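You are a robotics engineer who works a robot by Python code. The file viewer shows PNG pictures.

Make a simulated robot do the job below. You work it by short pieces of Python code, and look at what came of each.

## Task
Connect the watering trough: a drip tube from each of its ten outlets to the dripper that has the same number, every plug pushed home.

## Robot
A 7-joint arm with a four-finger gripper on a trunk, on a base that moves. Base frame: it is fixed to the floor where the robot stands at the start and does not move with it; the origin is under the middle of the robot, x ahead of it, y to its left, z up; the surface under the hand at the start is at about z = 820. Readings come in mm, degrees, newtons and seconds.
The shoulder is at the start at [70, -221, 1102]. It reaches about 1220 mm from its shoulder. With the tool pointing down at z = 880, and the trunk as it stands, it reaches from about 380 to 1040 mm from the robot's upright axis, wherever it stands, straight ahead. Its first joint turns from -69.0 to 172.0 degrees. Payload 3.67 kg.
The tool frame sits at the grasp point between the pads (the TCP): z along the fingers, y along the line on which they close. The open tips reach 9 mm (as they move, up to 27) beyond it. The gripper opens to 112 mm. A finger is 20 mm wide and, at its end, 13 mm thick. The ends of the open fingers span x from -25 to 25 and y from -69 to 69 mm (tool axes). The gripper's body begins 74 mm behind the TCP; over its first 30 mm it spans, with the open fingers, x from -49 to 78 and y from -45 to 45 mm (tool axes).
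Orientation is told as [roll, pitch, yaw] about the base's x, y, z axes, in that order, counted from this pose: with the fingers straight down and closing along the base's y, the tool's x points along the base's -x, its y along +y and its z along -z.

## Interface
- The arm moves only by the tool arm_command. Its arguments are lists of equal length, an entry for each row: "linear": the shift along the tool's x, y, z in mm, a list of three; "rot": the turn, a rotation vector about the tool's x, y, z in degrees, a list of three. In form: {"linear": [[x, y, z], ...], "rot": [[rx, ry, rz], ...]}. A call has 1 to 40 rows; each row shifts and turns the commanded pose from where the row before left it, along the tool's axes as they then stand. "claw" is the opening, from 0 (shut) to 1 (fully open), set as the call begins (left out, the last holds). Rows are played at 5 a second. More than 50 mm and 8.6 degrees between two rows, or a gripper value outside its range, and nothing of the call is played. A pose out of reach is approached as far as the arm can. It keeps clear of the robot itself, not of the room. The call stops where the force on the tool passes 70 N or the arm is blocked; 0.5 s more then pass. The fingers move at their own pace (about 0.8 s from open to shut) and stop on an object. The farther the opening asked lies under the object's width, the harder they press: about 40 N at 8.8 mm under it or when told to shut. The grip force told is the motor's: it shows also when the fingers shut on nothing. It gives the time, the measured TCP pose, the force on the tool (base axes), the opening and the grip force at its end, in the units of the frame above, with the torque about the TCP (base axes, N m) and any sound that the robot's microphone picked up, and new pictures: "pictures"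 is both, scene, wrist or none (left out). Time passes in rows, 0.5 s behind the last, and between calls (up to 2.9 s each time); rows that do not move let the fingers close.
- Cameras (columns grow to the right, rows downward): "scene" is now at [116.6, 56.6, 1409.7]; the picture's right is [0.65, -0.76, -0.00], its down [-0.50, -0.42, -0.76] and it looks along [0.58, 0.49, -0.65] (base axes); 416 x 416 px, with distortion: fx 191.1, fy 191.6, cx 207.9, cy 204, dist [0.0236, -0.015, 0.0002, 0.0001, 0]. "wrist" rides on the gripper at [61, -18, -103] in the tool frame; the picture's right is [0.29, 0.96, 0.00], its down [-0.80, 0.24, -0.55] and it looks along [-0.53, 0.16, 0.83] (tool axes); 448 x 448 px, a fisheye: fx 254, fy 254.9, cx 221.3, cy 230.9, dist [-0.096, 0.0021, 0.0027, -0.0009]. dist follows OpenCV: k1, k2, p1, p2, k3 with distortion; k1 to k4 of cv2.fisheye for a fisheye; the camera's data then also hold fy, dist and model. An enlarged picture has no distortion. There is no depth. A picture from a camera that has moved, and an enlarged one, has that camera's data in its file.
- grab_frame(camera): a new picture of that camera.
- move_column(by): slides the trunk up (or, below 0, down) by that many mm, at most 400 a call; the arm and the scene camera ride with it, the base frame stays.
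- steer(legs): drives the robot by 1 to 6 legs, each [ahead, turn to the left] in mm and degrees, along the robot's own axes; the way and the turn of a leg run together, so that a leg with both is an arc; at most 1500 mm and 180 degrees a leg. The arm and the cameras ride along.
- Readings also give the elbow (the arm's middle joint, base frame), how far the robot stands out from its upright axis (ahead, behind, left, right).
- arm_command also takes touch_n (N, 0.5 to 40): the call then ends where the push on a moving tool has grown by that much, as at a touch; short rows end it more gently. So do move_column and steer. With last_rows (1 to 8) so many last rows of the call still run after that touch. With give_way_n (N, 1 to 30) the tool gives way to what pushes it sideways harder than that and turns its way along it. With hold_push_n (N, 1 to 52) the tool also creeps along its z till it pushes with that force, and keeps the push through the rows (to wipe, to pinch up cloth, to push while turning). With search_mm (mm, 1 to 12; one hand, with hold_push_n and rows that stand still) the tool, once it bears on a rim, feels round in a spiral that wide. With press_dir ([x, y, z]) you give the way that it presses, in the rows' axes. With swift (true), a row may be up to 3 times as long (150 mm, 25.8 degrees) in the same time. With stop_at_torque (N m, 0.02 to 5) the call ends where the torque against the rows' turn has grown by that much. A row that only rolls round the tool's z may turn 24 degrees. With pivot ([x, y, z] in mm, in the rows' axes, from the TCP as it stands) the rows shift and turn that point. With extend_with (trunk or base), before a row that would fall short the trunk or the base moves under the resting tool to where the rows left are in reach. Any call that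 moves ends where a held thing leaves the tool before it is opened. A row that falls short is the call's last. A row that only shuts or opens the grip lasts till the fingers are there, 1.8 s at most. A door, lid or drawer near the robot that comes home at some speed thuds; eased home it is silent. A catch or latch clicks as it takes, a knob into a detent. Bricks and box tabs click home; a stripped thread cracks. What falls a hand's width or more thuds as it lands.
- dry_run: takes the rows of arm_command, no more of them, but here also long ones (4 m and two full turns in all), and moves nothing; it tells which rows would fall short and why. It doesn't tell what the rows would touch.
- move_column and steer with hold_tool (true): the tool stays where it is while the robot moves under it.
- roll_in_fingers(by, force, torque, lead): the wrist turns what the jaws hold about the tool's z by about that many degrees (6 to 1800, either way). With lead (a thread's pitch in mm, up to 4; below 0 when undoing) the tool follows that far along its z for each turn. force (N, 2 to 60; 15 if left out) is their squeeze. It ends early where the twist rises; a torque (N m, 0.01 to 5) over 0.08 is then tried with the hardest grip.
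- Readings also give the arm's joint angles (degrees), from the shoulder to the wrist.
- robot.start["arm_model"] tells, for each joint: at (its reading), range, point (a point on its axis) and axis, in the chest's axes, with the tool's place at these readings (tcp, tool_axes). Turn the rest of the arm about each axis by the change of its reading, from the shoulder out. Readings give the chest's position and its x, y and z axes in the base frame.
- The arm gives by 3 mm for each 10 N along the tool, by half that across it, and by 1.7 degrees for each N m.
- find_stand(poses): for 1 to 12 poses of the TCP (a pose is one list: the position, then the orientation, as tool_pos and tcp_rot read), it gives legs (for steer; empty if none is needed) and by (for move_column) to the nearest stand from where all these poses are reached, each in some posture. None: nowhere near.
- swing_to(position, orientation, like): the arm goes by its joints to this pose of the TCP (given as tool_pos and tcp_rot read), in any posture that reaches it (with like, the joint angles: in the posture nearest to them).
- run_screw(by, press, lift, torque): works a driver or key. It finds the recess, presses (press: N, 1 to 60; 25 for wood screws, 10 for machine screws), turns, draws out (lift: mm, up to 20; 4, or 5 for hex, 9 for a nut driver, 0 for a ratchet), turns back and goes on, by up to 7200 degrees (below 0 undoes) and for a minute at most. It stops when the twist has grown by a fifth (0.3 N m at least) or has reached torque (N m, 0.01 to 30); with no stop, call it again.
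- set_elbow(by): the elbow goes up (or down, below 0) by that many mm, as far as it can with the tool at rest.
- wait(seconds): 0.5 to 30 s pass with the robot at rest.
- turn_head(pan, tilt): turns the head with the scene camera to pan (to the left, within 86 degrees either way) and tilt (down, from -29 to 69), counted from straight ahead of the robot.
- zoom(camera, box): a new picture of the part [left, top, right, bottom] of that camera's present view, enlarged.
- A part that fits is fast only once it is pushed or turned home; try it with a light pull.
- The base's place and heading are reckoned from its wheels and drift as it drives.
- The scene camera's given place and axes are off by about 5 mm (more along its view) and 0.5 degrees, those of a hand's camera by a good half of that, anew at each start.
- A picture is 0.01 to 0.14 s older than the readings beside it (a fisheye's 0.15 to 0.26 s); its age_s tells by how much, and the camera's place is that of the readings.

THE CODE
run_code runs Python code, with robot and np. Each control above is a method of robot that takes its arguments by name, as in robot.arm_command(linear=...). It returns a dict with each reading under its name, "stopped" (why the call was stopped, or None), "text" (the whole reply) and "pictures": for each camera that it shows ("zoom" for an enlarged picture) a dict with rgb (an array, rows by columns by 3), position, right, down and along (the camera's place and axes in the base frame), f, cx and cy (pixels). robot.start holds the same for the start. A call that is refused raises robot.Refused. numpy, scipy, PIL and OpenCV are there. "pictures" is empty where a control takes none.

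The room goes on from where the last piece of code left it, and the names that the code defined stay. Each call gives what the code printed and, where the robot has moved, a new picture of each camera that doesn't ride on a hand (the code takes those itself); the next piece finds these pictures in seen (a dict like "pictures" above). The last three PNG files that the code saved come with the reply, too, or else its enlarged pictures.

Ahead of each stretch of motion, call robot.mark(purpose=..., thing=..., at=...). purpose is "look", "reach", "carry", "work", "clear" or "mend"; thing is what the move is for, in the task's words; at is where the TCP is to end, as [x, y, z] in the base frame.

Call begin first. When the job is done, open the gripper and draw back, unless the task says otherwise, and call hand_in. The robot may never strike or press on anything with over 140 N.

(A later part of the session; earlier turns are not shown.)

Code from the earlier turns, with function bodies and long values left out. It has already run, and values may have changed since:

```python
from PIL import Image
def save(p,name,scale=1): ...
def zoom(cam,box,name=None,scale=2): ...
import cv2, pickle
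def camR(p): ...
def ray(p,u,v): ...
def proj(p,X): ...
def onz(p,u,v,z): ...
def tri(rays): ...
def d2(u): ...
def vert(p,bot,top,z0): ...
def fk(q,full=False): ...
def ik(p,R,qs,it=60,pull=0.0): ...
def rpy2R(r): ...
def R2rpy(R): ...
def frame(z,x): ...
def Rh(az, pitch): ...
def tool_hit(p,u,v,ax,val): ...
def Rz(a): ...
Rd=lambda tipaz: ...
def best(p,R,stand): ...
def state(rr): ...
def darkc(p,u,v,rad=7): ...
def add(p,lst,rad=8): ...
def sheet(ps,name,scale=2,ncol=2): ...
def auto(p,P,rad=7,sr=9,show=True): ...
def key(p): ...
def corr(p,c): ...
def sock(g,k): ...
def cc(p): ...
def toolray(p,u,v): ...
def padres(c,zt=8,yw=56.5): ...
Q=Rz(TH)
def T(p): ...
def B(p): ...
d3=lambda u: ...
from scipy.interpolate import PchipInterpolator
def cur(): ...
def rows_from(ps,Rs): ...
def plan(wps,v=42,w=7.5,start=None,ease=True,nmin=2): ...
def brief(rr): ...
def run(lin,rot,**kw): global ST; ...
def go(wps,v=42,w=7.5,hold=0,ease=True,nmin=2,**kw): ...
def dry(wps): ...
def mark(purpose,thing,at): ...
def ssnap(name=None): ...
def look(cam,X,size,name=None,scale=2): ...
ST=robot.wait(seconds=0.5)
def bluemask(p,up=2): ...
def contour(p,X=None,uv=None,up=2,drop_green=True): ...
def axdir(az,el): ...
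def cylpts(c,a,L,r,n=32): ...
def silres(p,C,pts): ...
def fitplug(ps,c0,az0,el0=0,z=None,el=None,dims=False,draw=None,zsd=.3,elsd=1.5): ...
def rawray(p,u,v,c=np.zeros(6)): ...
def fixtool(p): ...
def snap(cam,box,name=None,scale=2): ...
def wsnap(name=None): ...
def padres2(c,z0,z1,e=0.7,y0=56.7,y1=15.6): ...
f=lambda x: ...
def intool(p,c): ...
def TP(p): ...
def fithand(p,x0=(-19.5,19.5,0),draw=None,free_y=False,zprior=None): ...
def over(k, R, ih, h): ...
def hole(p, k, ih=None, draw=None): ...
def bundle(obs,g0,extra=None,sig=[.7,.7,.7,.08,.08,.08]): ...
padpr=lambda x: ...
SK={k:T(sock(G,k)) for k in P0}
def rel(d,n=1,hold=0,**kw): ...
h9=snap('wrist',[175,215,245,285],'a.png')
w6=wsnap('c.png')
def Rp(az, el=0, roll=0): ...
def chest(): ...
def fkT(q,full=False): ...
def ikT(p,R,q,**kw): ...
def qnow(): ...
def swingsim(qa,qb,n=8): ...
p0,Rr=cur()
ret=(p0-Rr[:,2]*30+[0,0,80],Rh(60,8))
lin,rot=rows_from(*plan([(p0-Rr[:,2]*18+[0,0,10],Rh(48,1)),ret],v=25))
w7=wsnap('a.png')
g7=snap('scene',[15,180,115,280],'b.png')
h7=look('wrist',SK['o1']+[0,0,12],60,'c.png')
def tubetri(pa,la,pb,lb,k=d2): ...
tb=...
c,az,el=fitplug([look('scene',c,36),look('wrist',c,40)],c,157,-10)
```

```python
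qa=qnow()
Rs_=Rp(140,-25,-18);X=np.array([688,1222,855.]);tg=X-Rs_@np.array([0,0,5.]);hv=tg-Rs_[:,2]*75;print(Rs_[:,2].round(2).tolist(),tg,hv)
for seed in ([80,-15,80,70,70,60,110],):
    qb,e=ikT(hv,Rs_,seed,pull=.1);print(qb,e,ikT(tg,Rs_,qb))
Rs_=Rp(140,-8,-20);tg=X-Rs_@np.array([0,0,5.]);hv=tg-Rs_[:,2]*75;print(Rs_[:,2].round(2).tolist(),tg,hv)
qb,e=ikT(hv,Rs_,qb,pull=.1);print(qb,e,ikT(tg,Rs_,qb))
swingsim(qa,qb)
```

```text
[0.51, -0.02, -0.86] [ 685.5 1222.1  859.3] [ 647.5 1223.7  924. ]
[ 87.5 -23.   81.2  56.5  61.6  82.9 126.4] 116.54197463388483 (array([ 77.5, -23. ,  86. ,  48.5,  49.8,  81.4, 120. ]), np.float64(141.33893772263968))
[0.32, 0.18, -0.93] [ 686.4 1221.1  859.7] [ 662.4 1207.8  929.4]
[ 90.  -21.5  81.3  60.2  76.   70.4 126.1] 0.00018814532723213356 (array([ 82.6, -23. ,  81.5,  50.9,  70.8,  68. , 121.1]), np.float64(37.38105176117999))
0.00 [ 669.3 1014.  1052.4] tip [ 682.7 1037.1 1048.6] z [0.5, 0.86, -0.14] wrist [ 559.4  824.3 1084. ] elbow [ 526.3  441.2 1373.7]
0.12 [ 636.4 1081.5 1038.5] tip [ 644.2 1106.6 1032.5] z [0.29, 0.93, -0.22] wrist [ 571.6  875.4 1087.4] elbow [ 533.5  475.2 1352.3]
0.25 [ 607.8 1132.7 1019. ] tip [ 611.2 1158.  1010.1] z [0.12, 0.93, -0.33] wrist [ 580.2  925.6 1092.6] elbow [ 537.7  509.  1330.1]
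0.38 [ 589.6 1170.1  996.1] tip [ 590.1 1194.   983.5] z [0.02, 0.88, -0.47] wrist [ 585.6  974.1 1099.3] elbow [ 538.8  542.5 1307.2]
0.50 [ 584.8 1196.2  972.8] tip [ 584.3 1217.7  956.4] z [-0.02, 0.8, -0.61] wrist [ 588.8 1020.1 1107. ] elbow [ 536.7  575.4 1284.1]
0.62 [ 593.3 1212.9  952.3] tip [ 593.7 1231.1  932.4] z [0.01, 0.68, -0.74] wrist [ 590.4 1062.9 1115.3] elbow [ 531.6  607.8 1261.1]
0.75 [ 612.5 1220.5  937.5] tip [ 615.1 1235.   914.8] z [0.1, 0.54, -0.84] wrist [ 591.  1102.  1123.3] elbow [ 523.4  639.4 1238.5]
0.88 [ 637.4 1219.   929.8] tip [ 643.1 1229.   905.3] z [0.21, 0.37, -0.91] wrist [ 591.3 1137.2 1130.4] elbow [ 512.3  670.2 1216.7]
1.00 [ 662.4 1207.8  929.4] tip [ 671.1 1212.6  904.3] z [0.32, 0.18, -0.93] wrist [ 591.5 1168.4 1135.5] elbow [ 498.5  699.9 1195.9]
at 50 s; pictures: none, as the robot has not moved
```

```python
tdir=np.array([-.68,.58,-.45]);X=np.array([680,1230,848.])
Rs_=frame([.25,.48,-.84],-tdir);tg=X-Rs_@np.array([-13,0,14.]);hv=tg-Rs_[:,2]*70;print(Rs_.round(2).tolist(),tg,hv)
qb,e=ikT(hv,Rs_,[80,-15,80,70,70,50,110],pull=.1);print(qb,e,ikT(tg,Rs_,qb))
R2=Rz(15)@frame([.2,.25,-.95],-tdir);t2=np.array([585,1150,862.]);print(ikT(t2,R2,ikT(tg,Rs_,qb)[0]))
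swingsim(qa,qb)
R3=Rp(160,-10,-5);print(ikT(np.array([540,1185,843.]),R3,qb))
```

```text
[[0.92, -0.31, 0.25], [-0.4, -0.78, 0.48], [0.05, -0.54, -0.84]] [ 688.4 1218.1  860.4] [ 670.9 1184.5  919.2]
[ 86.8 -10.5  82.6  72.   74.2  52.6 113. ] 1.3150841605336177e-05 (array([ 82.2, -15.8,  80.9,  61.5,  74.3,  49.4, 108. ]), np.float64(4.5969709816781285e-06))
(array([ 86.1, -11.1,  79.3,  78.1,  79.5,  62.8, 110.5]), np.float64(1.13512622762276e-06))
0.00 [ 669.3 1014.  1052.4] tip [ 682.7 1037.1 1048.6] z [0.5, 0.86, -0.14] wrist [ 559.4  824.3 1084. ] elbow [ 526.3  441.2 1373.7]
0.12 [ 636.2 1070.4 1042.4] tip [ 644.6 1095.5 1037.2] z [0.31, 0.93, -0.19] wrist [ 567.6  864.  1084.7] elbow [ 534.8  462.8 1348.8]
0.25 [ 607.8 1113.3 1028. ] tip [ 611.9 1139.  1020.8] z [0.15, 0.95, -0.27] wrist [ 574.6  902.3 1086.8] elbow [ 541.1  484.4 1323.4]
0.38 [ 589.  1144.9 1009.6] tip [ 590.  1170.1  999.8] z [0.04, 0.93, -0.36] wrist [ 580.7  938.6 1089.9] elbow [ 545.2  505.7 1297.5]
0.50 [ 582.4 1167.6  988.9] tip [ 581.9 1191.3  976.1] z [-0.02, 0.88, -0.47] wrist [ 586.6  972.5 1093.8] elbow [ 547.2  526.8 1271.4]
0.62 [ 589.1 1182.8  967.7] tip [ 588.7 1204.6  951.8] z [-0.02, 0.81, -0.59] wrist [ 592.6 1003.6 1097.9] elbow [ 547.1  547.5 1245.2]
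0.75 [ 608.1 1191.1  948.1] tip [ 609.1 1210.5  929.4] z [0.04, 0.72, -0.69] wrist [ 599.3 1031.7 1101.7] elbow [ 544.8  568.  1219.2]
0.88 [ 636.6 1192.   931.7] tip [ 640.3 1208.5  910.7] z [0.13, 0.61, -0.78] wrist [ 606.9 1056.5 1104.4] elbow [ 540.5  588.1 1193.5]
1.00 [ 671.  1184.5  919.2] tip [ 677.7 1197.5  896.5] z [0.25, 0.48, -0.84] wrist [ 615.5 1078.1 1105.4] elbow [ 534.1  607.8 1168.4]
(array([ 87.7, -23. ,  75.1,  69. ,  81.5,  75.9, 116.1]), np.float64(1.5045186505379815))
at 50 s; pictures: none, as the robot has not moved
```

```python
def swing(p,R,like):
    global ST
    ST=robot.swing_to(position=[float(a) for a in B(p)],orientation=[float(a) for a in R2rpy(Q@R)],like=[float(a) for a in like]);brief(ST);return ST
hv=tg-Rs_[:,2]*55+[-8,0,0];qb,e=ikT(hv,Rs_,qb)
mark('mend','drip tube 1, draw its free end away from the pot',tg)
swing(hv,Rs_,qb)
```

```text
t=54.9 pos=[ 666.2 1190.9  907.3] z=[0.25, 0.48, -0.84] F=[-0.8 -0.2  0.6] w=27.6 gf=0.0 q=[86, -11, 82, 71, 74, 52, 114] stop=None
at 55 s; pictures: scene
```

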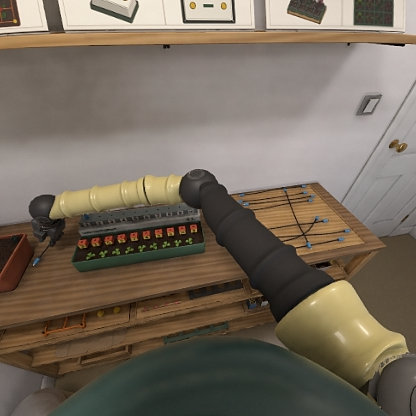

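```python
w8=wsnap();g8=snap('scene',[15,180,115,280],'b.png')
def overlay(p,pts,name,scale=2,col=(255,0,0)):
    im=cv2.resize(p['rgb'],None,fx=scale,fy=scale,interpolation=cv2.INTER_CUBIC)
    for a in (proj(cc(p),B(pts))+.5)*scale-.5: cv2.circle(im,tuple(np.round(a).astype(int)),3,col,-1)
    Image.fromarray(im).save(name)
overlay(w8,np.vstack([tb,c]),'a.png')
c,az,el=fitplug([look('wrist',c,50),look('scene',c,36)],c,150,-14)
```

```text
plug [ 617.  1260.5  826.1] az,el [149.5 -18. ]  off [-0.  -0.   9.5  6.3] med [0.24, 0.37]
at 55 s; pictures: b.png, a.png
```

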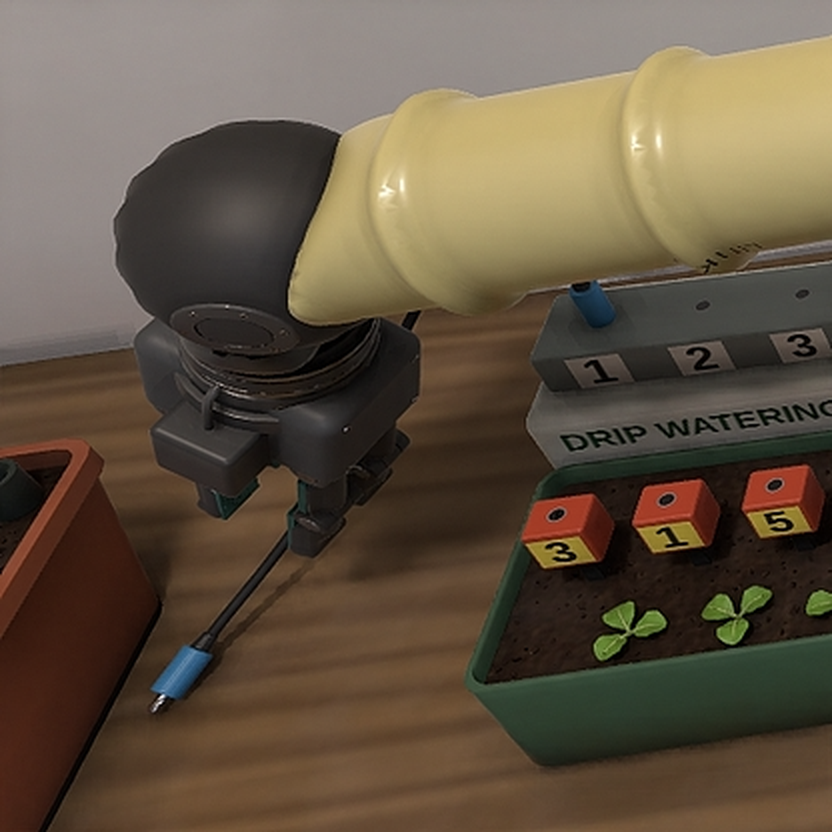

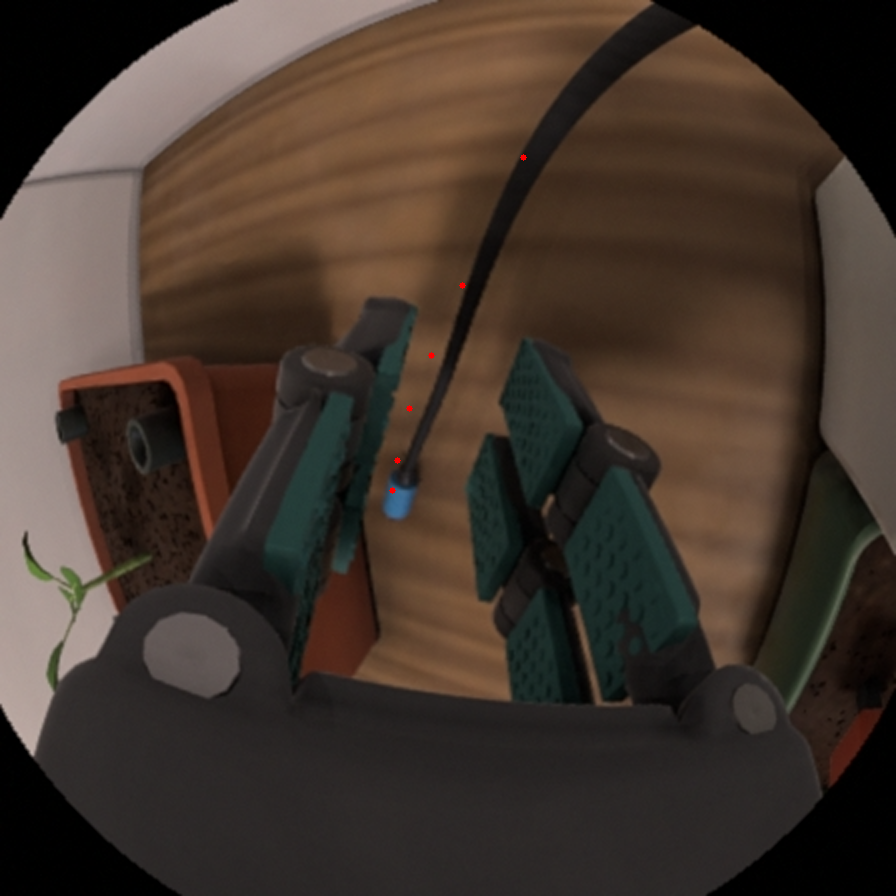

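```python
g9=snap('scene',[25,212,70,257],'a.png')
tb2=tubetri(g8,[(207,643),(250,587),(282,545)],w8,[(407,478),(425,430),(448,370),(470,300),(497,235),(530,165),(590,80)])
tb3=tubetri(g7,[(300,520),(350,440),(400,345)],w8,[(407,478),(425,430),(448,370),(470,300),(497,235),(530,165),(590,80),(670,15)])
for k,(u,v) in {'top left':(150,432),'top right':(232,466),'bot left':(157,468),'bot right':(232,497)}.items():
    o,d=toolray(g8,d2(u),d2(v));print(k,o+d*(-49-o[0])/d[0])
for k,(u,v) in {'body top L':(135,335),'body top R':(335,430),'body bot R':(335,483)}.items():
    o,d=toolray(g8,d2(u),d2(v));print(k,o+d*(-28-o[0])/d[0])
```

```text
(207, 643) [ 629.1 1252.3  833.8] 1.1
(250, 587) [ 648.6 1235.2  847.9] 0.0
(282, 545) [ 665.1 1223.2  856.3] 0.0
(300, 520) [ 674.  1215.4  863.6] 0.0
(350, 440) [ 702.7 1192.7  885.5] 0.1
(400, 345) [ 728.3 1161.5  921.5] 0.0
top left [ -49.   -14.2 -119. ]
top right [ -49.    17.6 -122.8]
bot left [-49.  -15.3 -81.8]
bot right [-49.   15.1 -87.7]
body top L [ -28.   -34.  -147.5]
body top R [ -28.    42.7 -146.6]
body bot R [-28.   41.2 -90.3]
at 55 s; pictures: a.png
```

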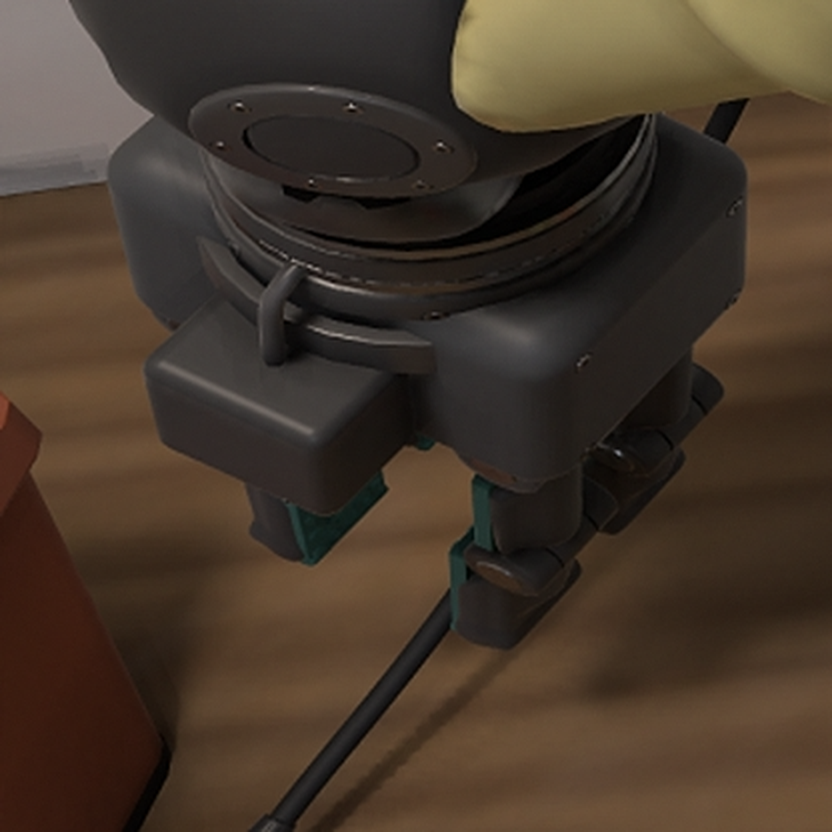

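```python
X=np.array([664,1224,855.5]);p0,Rr=cur();tg=X-Rr@np.array([-12,0,15.]);print(tg,tg+Rr@np.array([-25,-20,27]),tg+Rr@np.array([-25,20,27]))
mark('mend','drip tube 1, draw its free end away from the pot',tg)
go([(tg,Rr)],v=22,hold=1)
run([[0,0,0]]*3,[[0,0,0]]*3,claw=0.02)
R2=Rz(12)@frame([.2,.3,-.93],-tdir);t2=np.array([592,1150,862.])
mark('mend','drip tube 1, draw its free end away from the pot',t2)
go([(tg+[-15,-30,14],None),(t2,R2)],v=22,hold=1)
```

```text
[ 671.2 1212.   868.7] [ 661.3 1250.6  855.6] [ 648.9 1219.3  834. ]
t=56.8 pos=[ 672.1 1212.   868. ] z=[0.25, 0.48, -0.84] F=[ 0.5 -0.3 -0.2] w=27.6 gf=0.0 q=[84, -14, 80, 66, 73, 50, 112] stop=None
    ["joints allow a turn about the tool's z of: [80.0, -280.0]"]
t=57.8 pos=[ 672.3 1211.9  867.8] z=[0.25, 0.48, -0.84] F=[-0.2  1.   0.2] w=4.5 gf=12.6 q=[84, -14, 80, 66, 73, 50, 112] stop=None
    ['mean force: [-0.12, -0.24, -0.09]', "joints allow a turn about the tool's z of: [80.0, -280.0]"]
t=59.7 pos=[ 590.5 1151.7  861.6] z=[0.13, 0.34, -0.93] F=[ 0.5 -0.1 -0.3] w=4.5 gf=12.8 q=[86, -10, 79, 78, 79, 60, 112] stop=None
    ["joints allow a turn about the tool's z of: [60.0, -280.0]"]
at 60 s; pictures: scene
```

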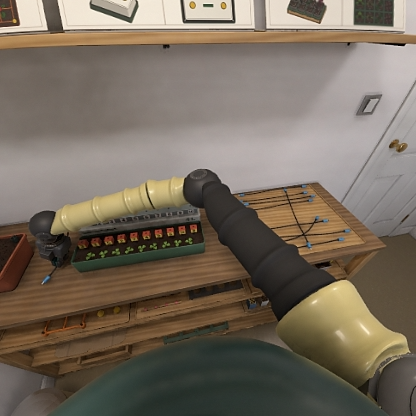

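```python
w9=wsnap('a.png');g9=snap('scene',[15,190,125,300],'b.png')
```

```text
at 60 s; pictures: a.png, b.png
```

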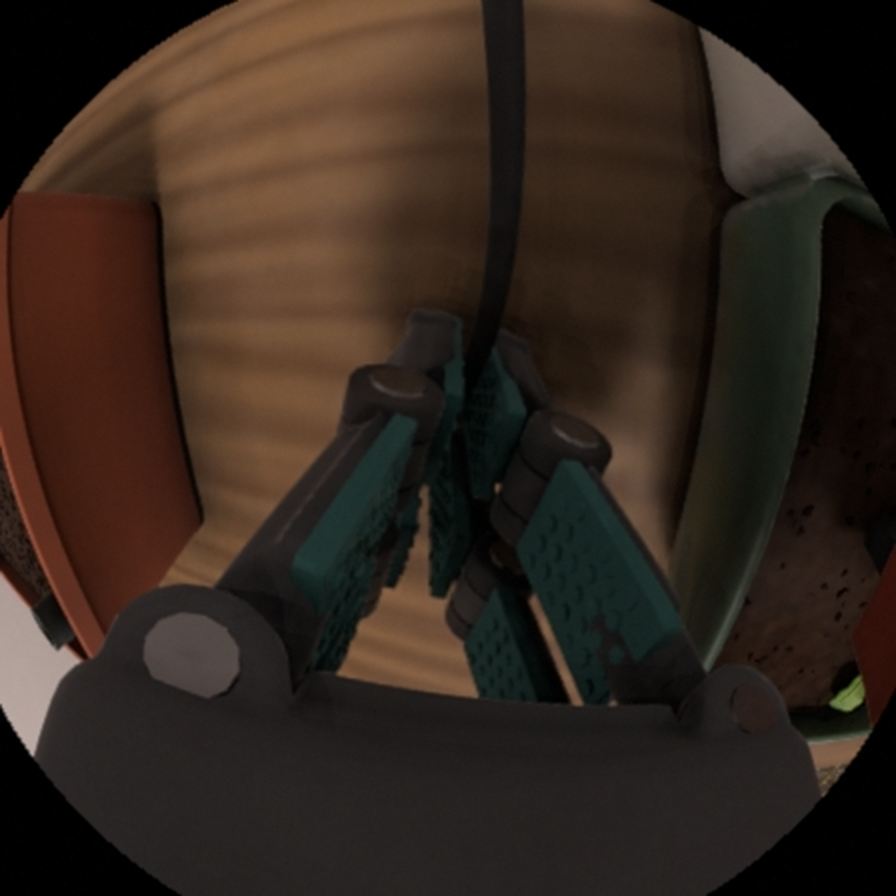

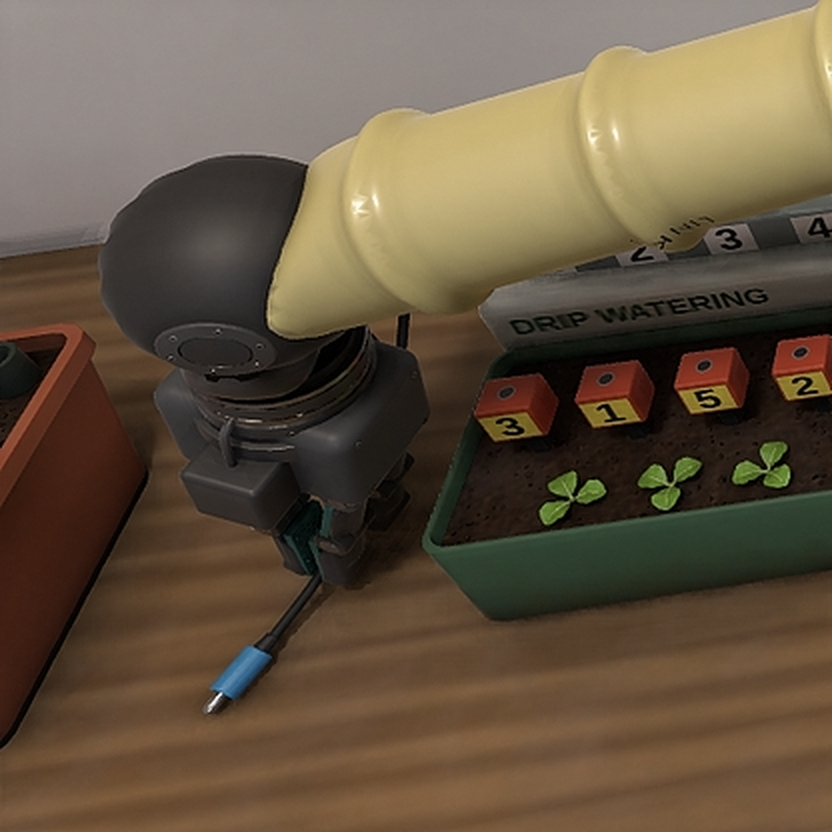

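```python
X=T(onz(cc(g9),d2(241),d2(672),824));c,az,el=fitplug([look('scene',X,36)],X,155,-10,z=824,el=-10,elsd=4)
R=Rp(az,-8,-7);tg=c-R@np.array([-20,0,19.5]);hv=tg-R[:,2]*30
print(ikT(tg,R,qnow()))
mark('reach','drip tube 1, dripper plug',tg)
lin,rot=rows_from(*plan([(hv,R)],v=20))
run([[0,0,0]]*1+lin,[[0,0,0]]*1+rot,claw=0.24)
```

```text
plug [ 532.8 1195.4  824. ] az,el [153.   -4.2]  off [ 0.1 -0.1] med [0.36]
(array([ 88.3, -22.5,  75.1,  68.6,  83. ,  74.2, 121.9]), np.float64(1.428604925582325e-05))
t=61.8 pos=[ 541.  1183.7  876.7] z=[0.18, 0.04, -0.98] F=[ 0.2 -0.5 -0.4] w=26.4 gf=0.0 q=[91, -22, 76, 70, 84, 76, 123] stop=None
    ["joints allow a turn about the tool's z of: [50.0, -290.0]"]
at 62 s; pictures: scene, 156_zoom.png
```

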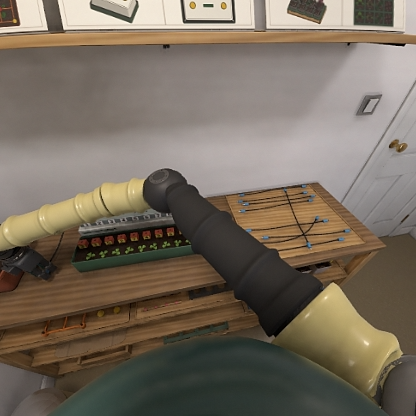

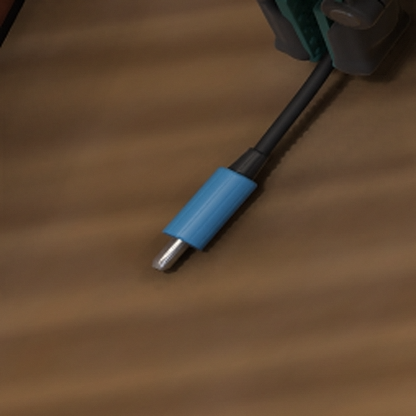

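```python
w9=wsnap('a.png');h9=look('wrist',c,64);c,az,el=fitplug([h9],c,az,-10,draw='b.png');print(intool(h9,c));g9=look('scene',c,50,'c.png')
```

```text
Traceback (most recent call last):
  File "code49", line 1, in <module>
    w9=wsnap('a.png');h9=look('wrist',c,64);c,az,el=fitplug([h9],c,az,-10,draw='b.png');print(intool(h9,c));g9=look('scene',c,50,'c.png')
                                                    ~~~~~~~^^^^^^^^^^^^^^^^^^^^^^^^^^^^
  File "code19", line 43, in fitplug
    o,d=ray(cc(p),*(C.min(0)+C.max(0))/2);o,d=T(o),T(d);x0[:3]=o+d*((x0[:3]-o)@d)
                    ^^^^^
AttributeError: 'NoneType' object has no attribute 'min'
at 62 s; pictures: a.png
```

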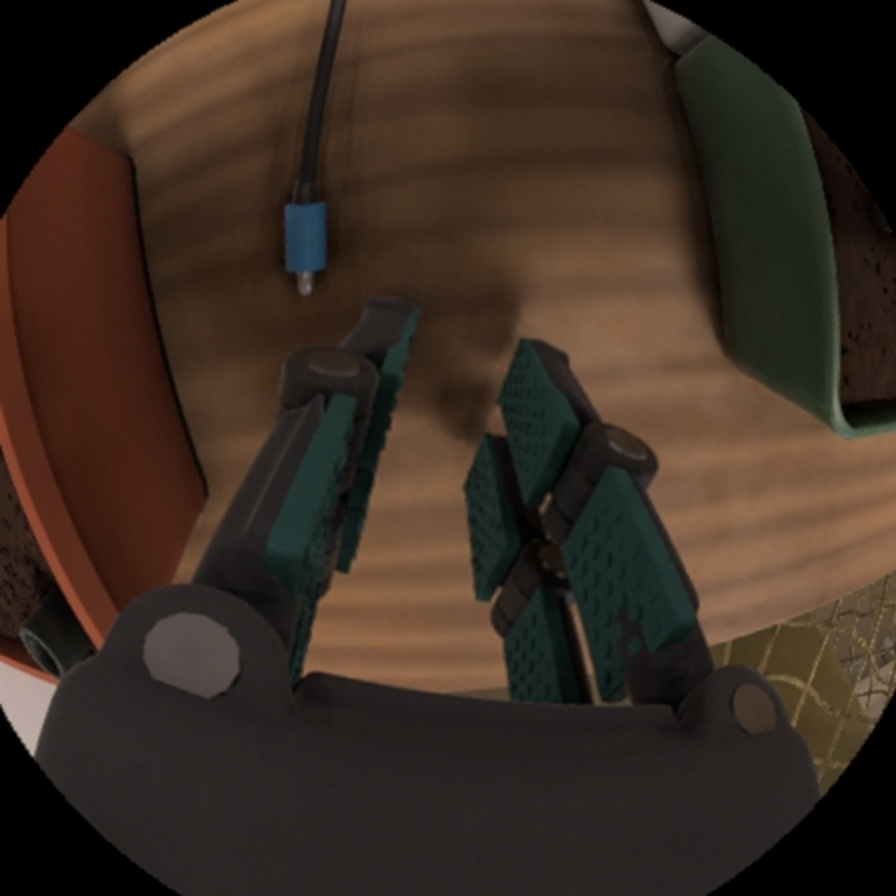

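```python
X=T(onz(cc(w9),d2(306),d2(238),825));h9=look('wrist',X,64);c,az,el=fitplug([h9],X,165,-10,draw='b.png')
g9=look('scene',c,50,'c.png')
for roll in (-6,-10,-13):
  for e_ in (el,el+5):
    R=Rp(az,e_,roll);tg=c-R@np.array([-21,0,19.5]);print(roll,e_,R[:,2].round(2).tolist(),tg,ikT(tg,R,qnow(),it=150))
print('rim',T(onz(cc(w9),d2(5),d2(330),912)),T(onz(cc(w9),d2(105),d2(640),912)),'foot',T(onz(cc(w9),d2(132),d2(160),816)),T(onz(cc(w9),d2(207),d2(495),816)))
```

```text
plug [ 603.2 1222.8  827.1] az,el [164.8 -15.6]  off [ 0. -0.] med [0.24]
-6 -15.609237647315133 [0.29, 0.03, -0.96] [ 617.2 1216.9  851.5] (array([ 78.3, -23. ,  86.7,  55.3,  63.8,  82.3, 100. ]), np.float64(71.79684912683297))
-6 -10.609237647315133 [0.2, 0.05, -0.98] [ 619.2 1216.3  850.1] (array([ 79. , -23. ,  86.7,  53.3,  69.8,  80.7,  97.7]), np.float64(67.54416622567675))
-10 -15.609237647315133 [0.3, 0.1, -0.95] [ 616.9 1215.5  851.3] (array([ 81.4, -23. ,  82.5,  59.1,  67.6,  76.1, 103. ]), np.float64(27.358385784035917))
-10 -10.609237647315133 [0.22, 0.12, -0.97] [ 618.9 1215.   849.9] (array([ 82.1, -23. ,  82.1,  57.2,  74.1,  74.1, 100.5]), np.float64(21.9204146606943))
-13 -15.609237647315133 [0.31, 0.15, -0.94] [ 616.7 1214.6  851.1] (array([ 85.5, -23. ,  77.2,  61.9,  72.6,  69.5, 105.9]), np.float64(5.796216312381514))
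-13 -10.609237647315133 [0.23, 0.17, -0.96] [ 618.6 1214.   849.7] (array([ 86.5, -23. ,  76.2,  60.1,  79.8,  67. , 103.1]), np.float64(1.250000304895023))
rim [ 603.9 1278.1  912. ] [ 514.4 1286.2  912. ] foot [ 669.9 1301.2  816. ] [ 514.4 1297.1  816. ]
at 62 s; pictures: b.png, c.png
```

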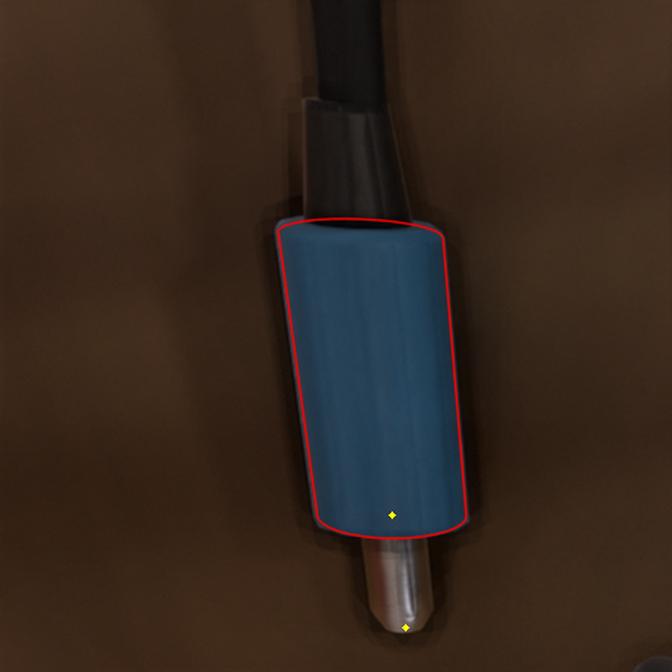

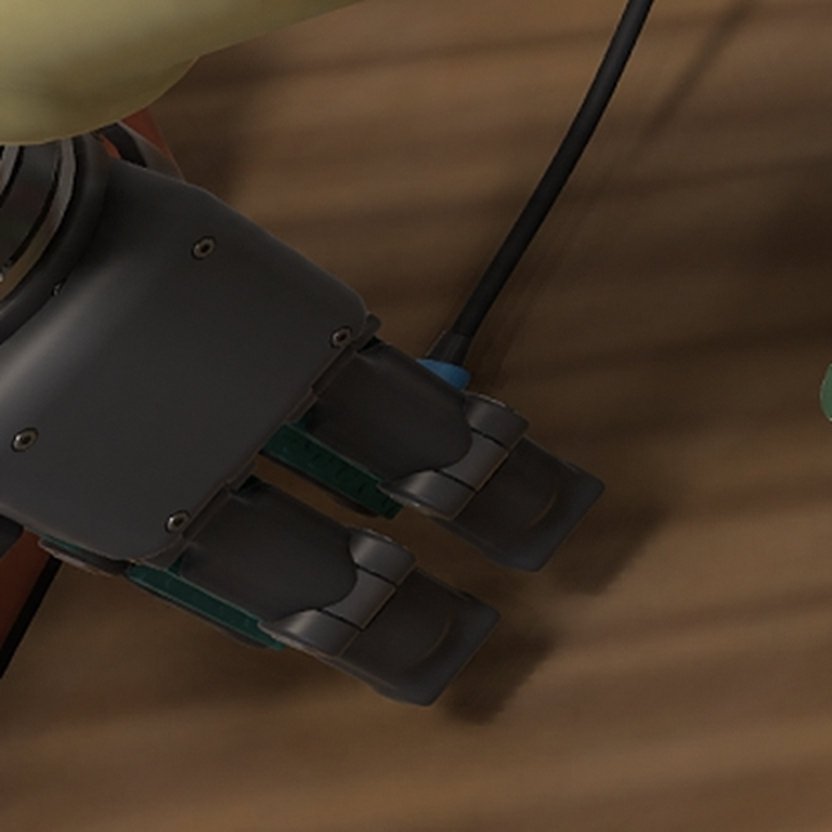

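```python
R=Rp(az,-13,-6);tg=c-R@np.array([-21,0,19.5])
mark('reach','drip tube 1, dripper plug',tg)
ST=robot.steer(legs=[[0,10]],hold_tool=True);brief(ST);print(ST['robot x, y, heading'])
print(ikT(tg,R,qnow(),it=150))
```

```text
t=64.9 pos=[ 540.5 1185.5  877. ] z=[0.18, 0.05, -0.98] F=[ 0.1  0.3 -0.2] w=26.4 gf=0.0 q=[91, -10, 76, 78, 83, 76, 128] stop=None
[-188.3, 654.5, 24.6]
(array([ 88.9, -14.6,  73.7,  63.4,  81.6,  73.1, 107.7]), np.float64(1.2140488724149348e-05))
at 65 s; pictures: scene
```

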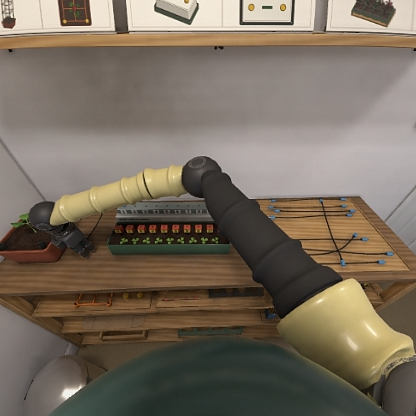

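```python
w9=wsnap('a.png');h9=look('wrist',c,64);c,az,el=fitplug([h9],c,az,-14);print(TP(h9)[0])
sa=look('scene',(SK['d9']+SK['o9'])/2,60,'b.png')
for k in ('o8','o9','o10','d8','d9','d10'): hole(sa,k)
sb=look('scene',SK['d3'],60,'c.png')
for k in ('d2','d3','d4'): hole(sb,k)
```

```text
plug [ 603.5 1224.1  828.5] az,el [164.7 -15.3]  off [ 0. -0.] med [0.21]
[ 542.1 1185.8  876.6]
hole o8 off [-0.15, 2.14] r 3.2 n 12 score 1220 in tool [356.2 326.9 -59.5]
hole o9 off [-3.1, -5.04] r 1.98 n 0 score 21 in tool [377.5 375.7 -62.5]
hole o10 off [5.33, -2.53] r 2.65 n 0 score 21 in tool [404.4 411.  -63. ]
hole d8 off [-0.02, 1.71] r 3.78 n 28 score 1800 in tool [263.1 374.2 -58.3]
hole d9 off [0.03, 1.78] r 3.78 n 38 score 1788 in tool [283.8 415.2 -60.4]
hole d10 off [-0.92, -2.59] r 3.15 n 0 score 17 in tool [305.5 460.6 -63. ]
hole d2 off [-0.81, 1.66] r 3.82 n 46 score 1209 in tool [138.6 127.9 -45.5]
hole d3 off [-0.72, 1.68] r 3.79 n 35 score 1636 in tool [159.3 169.  -47.6]
hole d4 off [-0.6, 1.64] r 3.84 n 42 score 1792 in tool [180.1 210.1 -49.8]
at 65 s; pictures: a.png, b.png, c.png
```

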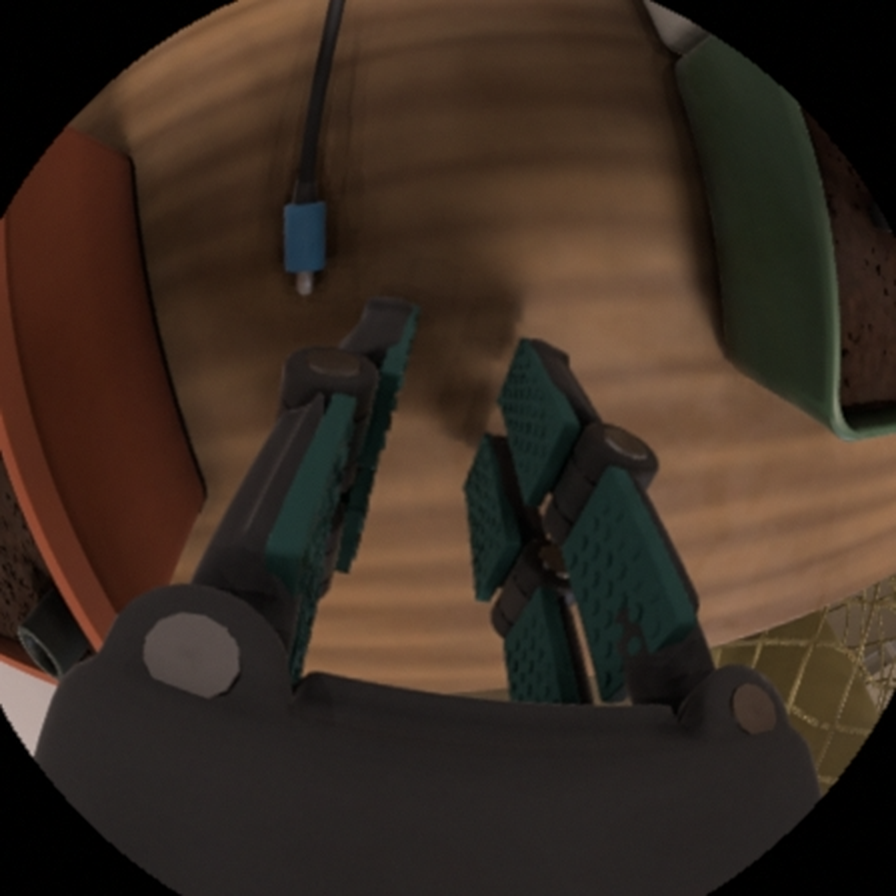

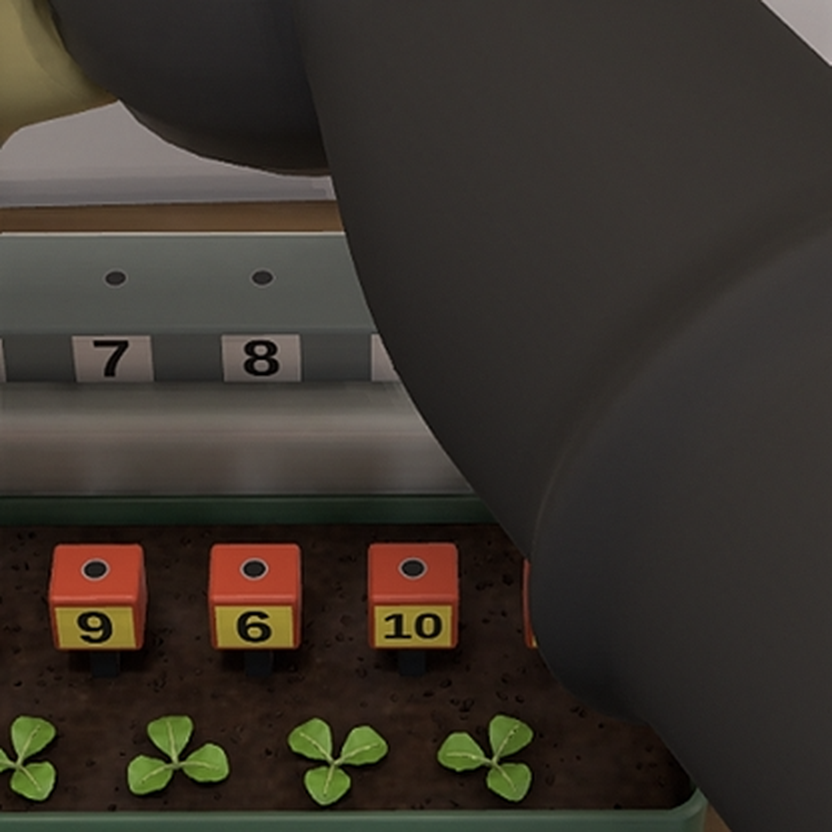

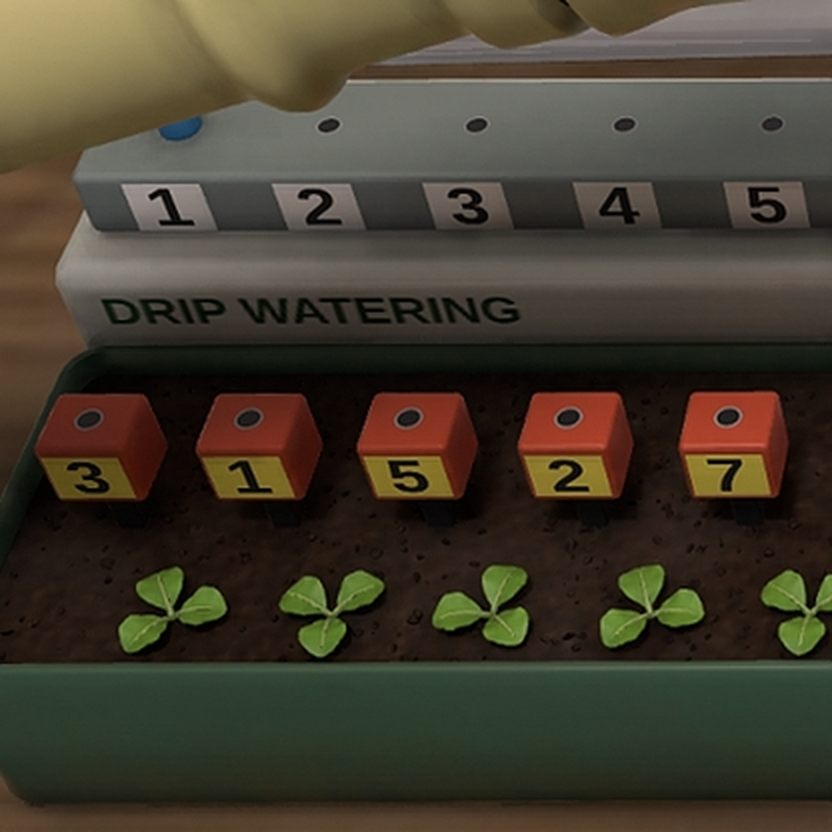

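```python
for k in SK: SK[k]=SK[k]+[-0.4,1.5,0]
R=Rp(az,-14.5,-4);tg=c-R@np.array([-21,0,19.5]);print(tg,ikT(tg,R,qnow(),it=150))
mark('reach','drip tube 1, dripper plug',tg)
go([(tg-R[:,2]*30+[-12,-6,0],R),(tg-R[:,2]*8,R)],v=25)
rel([0,0,8],3,touch_n=3)
```

```text
[ 618.  1218.7  852.5] (array([ 89.3, -16.1,  73. ,  61.6,  82. ,  75. , 107.6]), np.float64(1.534037675139738e-05))
t=66.3 pos=[ 615.1 1218.8  859.3] z=[0.26, 0.0, -0.97] F=[ 0.2  0.2 -0.1] w=26.4 gf=0.0 q=[90, -16, 73, 62, 82, 75, 108] stop=None
    ["joints allow a turn about the tool's z of: [60.0, -280.0]"]
t=67.7 pos=[ 617.1 1218.9  854.5] z=[0.26, 0.0, -0.97] F=[-0.4 -0.1  2.1] w=26.4 gf=0.0 q=[89, -16, 73, 62, 82, 75, 108] stop=stopped in row 3: the force on the tool changed by as much as was asked; the commanded pose now lies on the row's line, as far along as the tool got
    ["joints allow a turn about the tool's z of: [60.0, -280.0]", "stopped in row 3: the force on the tool changed by as much as was asked; the commanded pose now lies on the row's line, as far along as the tool got"]
at 68 s; pictures: scene
```

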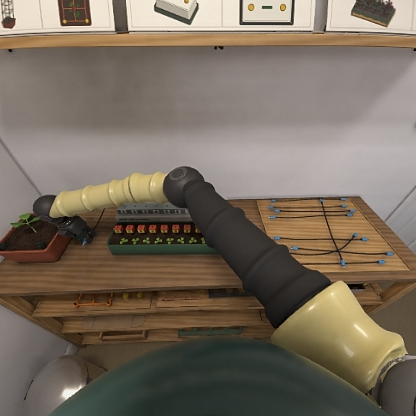

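```python
def check(c,az,el,draw='a.png'):
    h=snap('wrist',[175,200,255,280]);c,az,el=fitplug([h],c,az,el,draw=draw);a=TP(h)[1].T@axdir(az,el)
    x=intool(h,c);print('in tool',x,'pitch',np.degrees(np.arcsin(a[2])).round(1),'yaw',np.degrees(np.arcsin(a[1])).round(1),'tcp',TP(h)[0]);return x
x=check(c,az,el);g=look('scene',c+[0,0,20],50,'b.png')
```

```text
plug [ 601.  1223.9  825.3] az,el [166.6 -15.1]  off [-0. -0.] med [0.47]
in tool [-25.6   2.3  21.7] pitch 0.4 yaw 1.9 tcp [ 619.8 1219.5  852.9]
at 68 s; pictures: a.png, b.png
```

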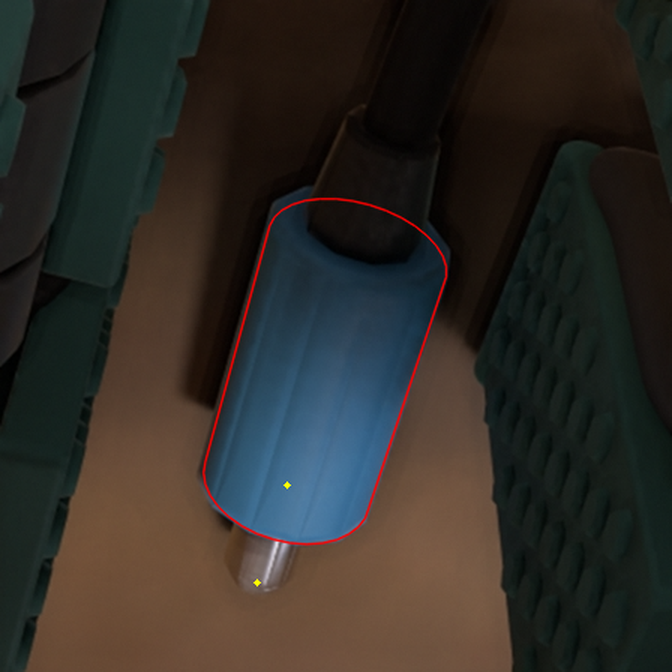

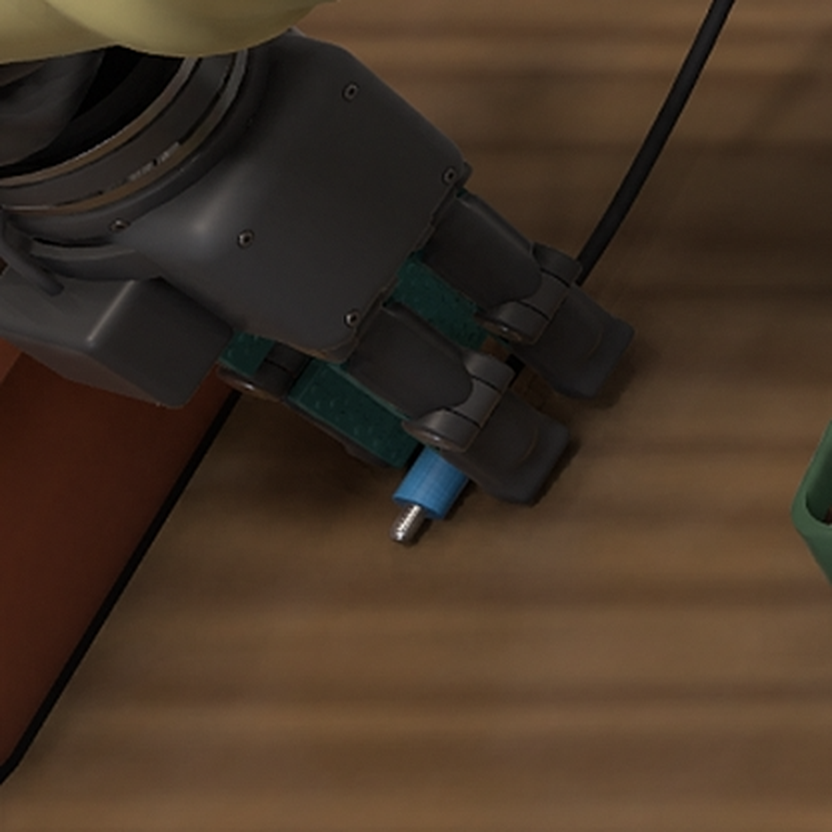

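```python
run([[-2.2,1.2,-1.0],[-1.8,.8,-.4]]+[[0,0,0]]*3,[[0,0,0]]*5,claw=0.0)
p0,Rr=cur();R=Rh(10,0);ih=np.array([-19.5,19.5,0]);hv=over('d2',R,ih,24)
wp=[(p0+[-8,-8,35],None),((560,1140,990),Rh(-5,45)),(hv+[-18,25,18],Rh(8,8)),(hv,R)]
dry(wp)
mark('carry','drip tube 1 to dripper 1',over('d2',R,ih,0))
go(wp,v=34,hold=1)
```

```text
t=68.7 pos=[ 612.7 1218.2  854.2] z=[0.26, 0.0, -0.97] F=[0.2 0.2 0.2] w=12.9 gf=40.0 q=[90, -16, 73, 62, 82, 75, 108] stop=None
    ['mean force: [-0.11, -0.12, -0.09]', "joints allow a turn about the tool's z of: [60.0, -280.0]"]
every row is in reach
t=72.2 pos=[ 579.6 1002.7  979.7] z=[0.99, 0.17, -0.0] F=[ 0.5 -0.6 -0.3] w=12.9 gf=40.2 q=[112, -13, 44, 114, 27, 106, 148] stop=None
    ["joints allow a turn about the tool's z of: [120.0, -40.0]"]
at 72 s; pictures: scene
```

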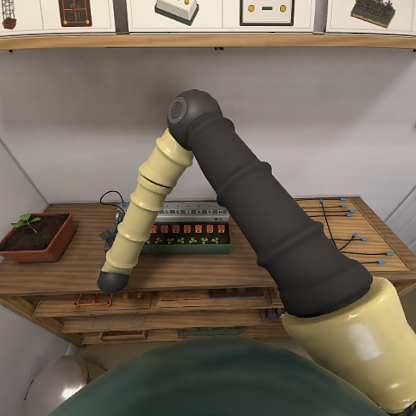

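```python
w10=wsnap();hh=snap('wrist',[185,205,245,265]);ih=fithand(hh,draw='a.png')
hz=look('wrist',SK['d2'],60);c5,rad=hole(hz,'d2',draw='b.png');g=snap('scene',[50,160,170,280]);sheet([w10,g],'c.png')
```

```text
in hand x,z,pitch,y,yaw [-20.9  19.   -1.5  -0.3  -0. ] med 0.34 152
hole d2 off [-1.13, -0.91] r 3.55 n 39 score 1555 in tool [-53.7  -0.7  17.1]
at 73 s; pictures: a.png, b.png, c.png
```

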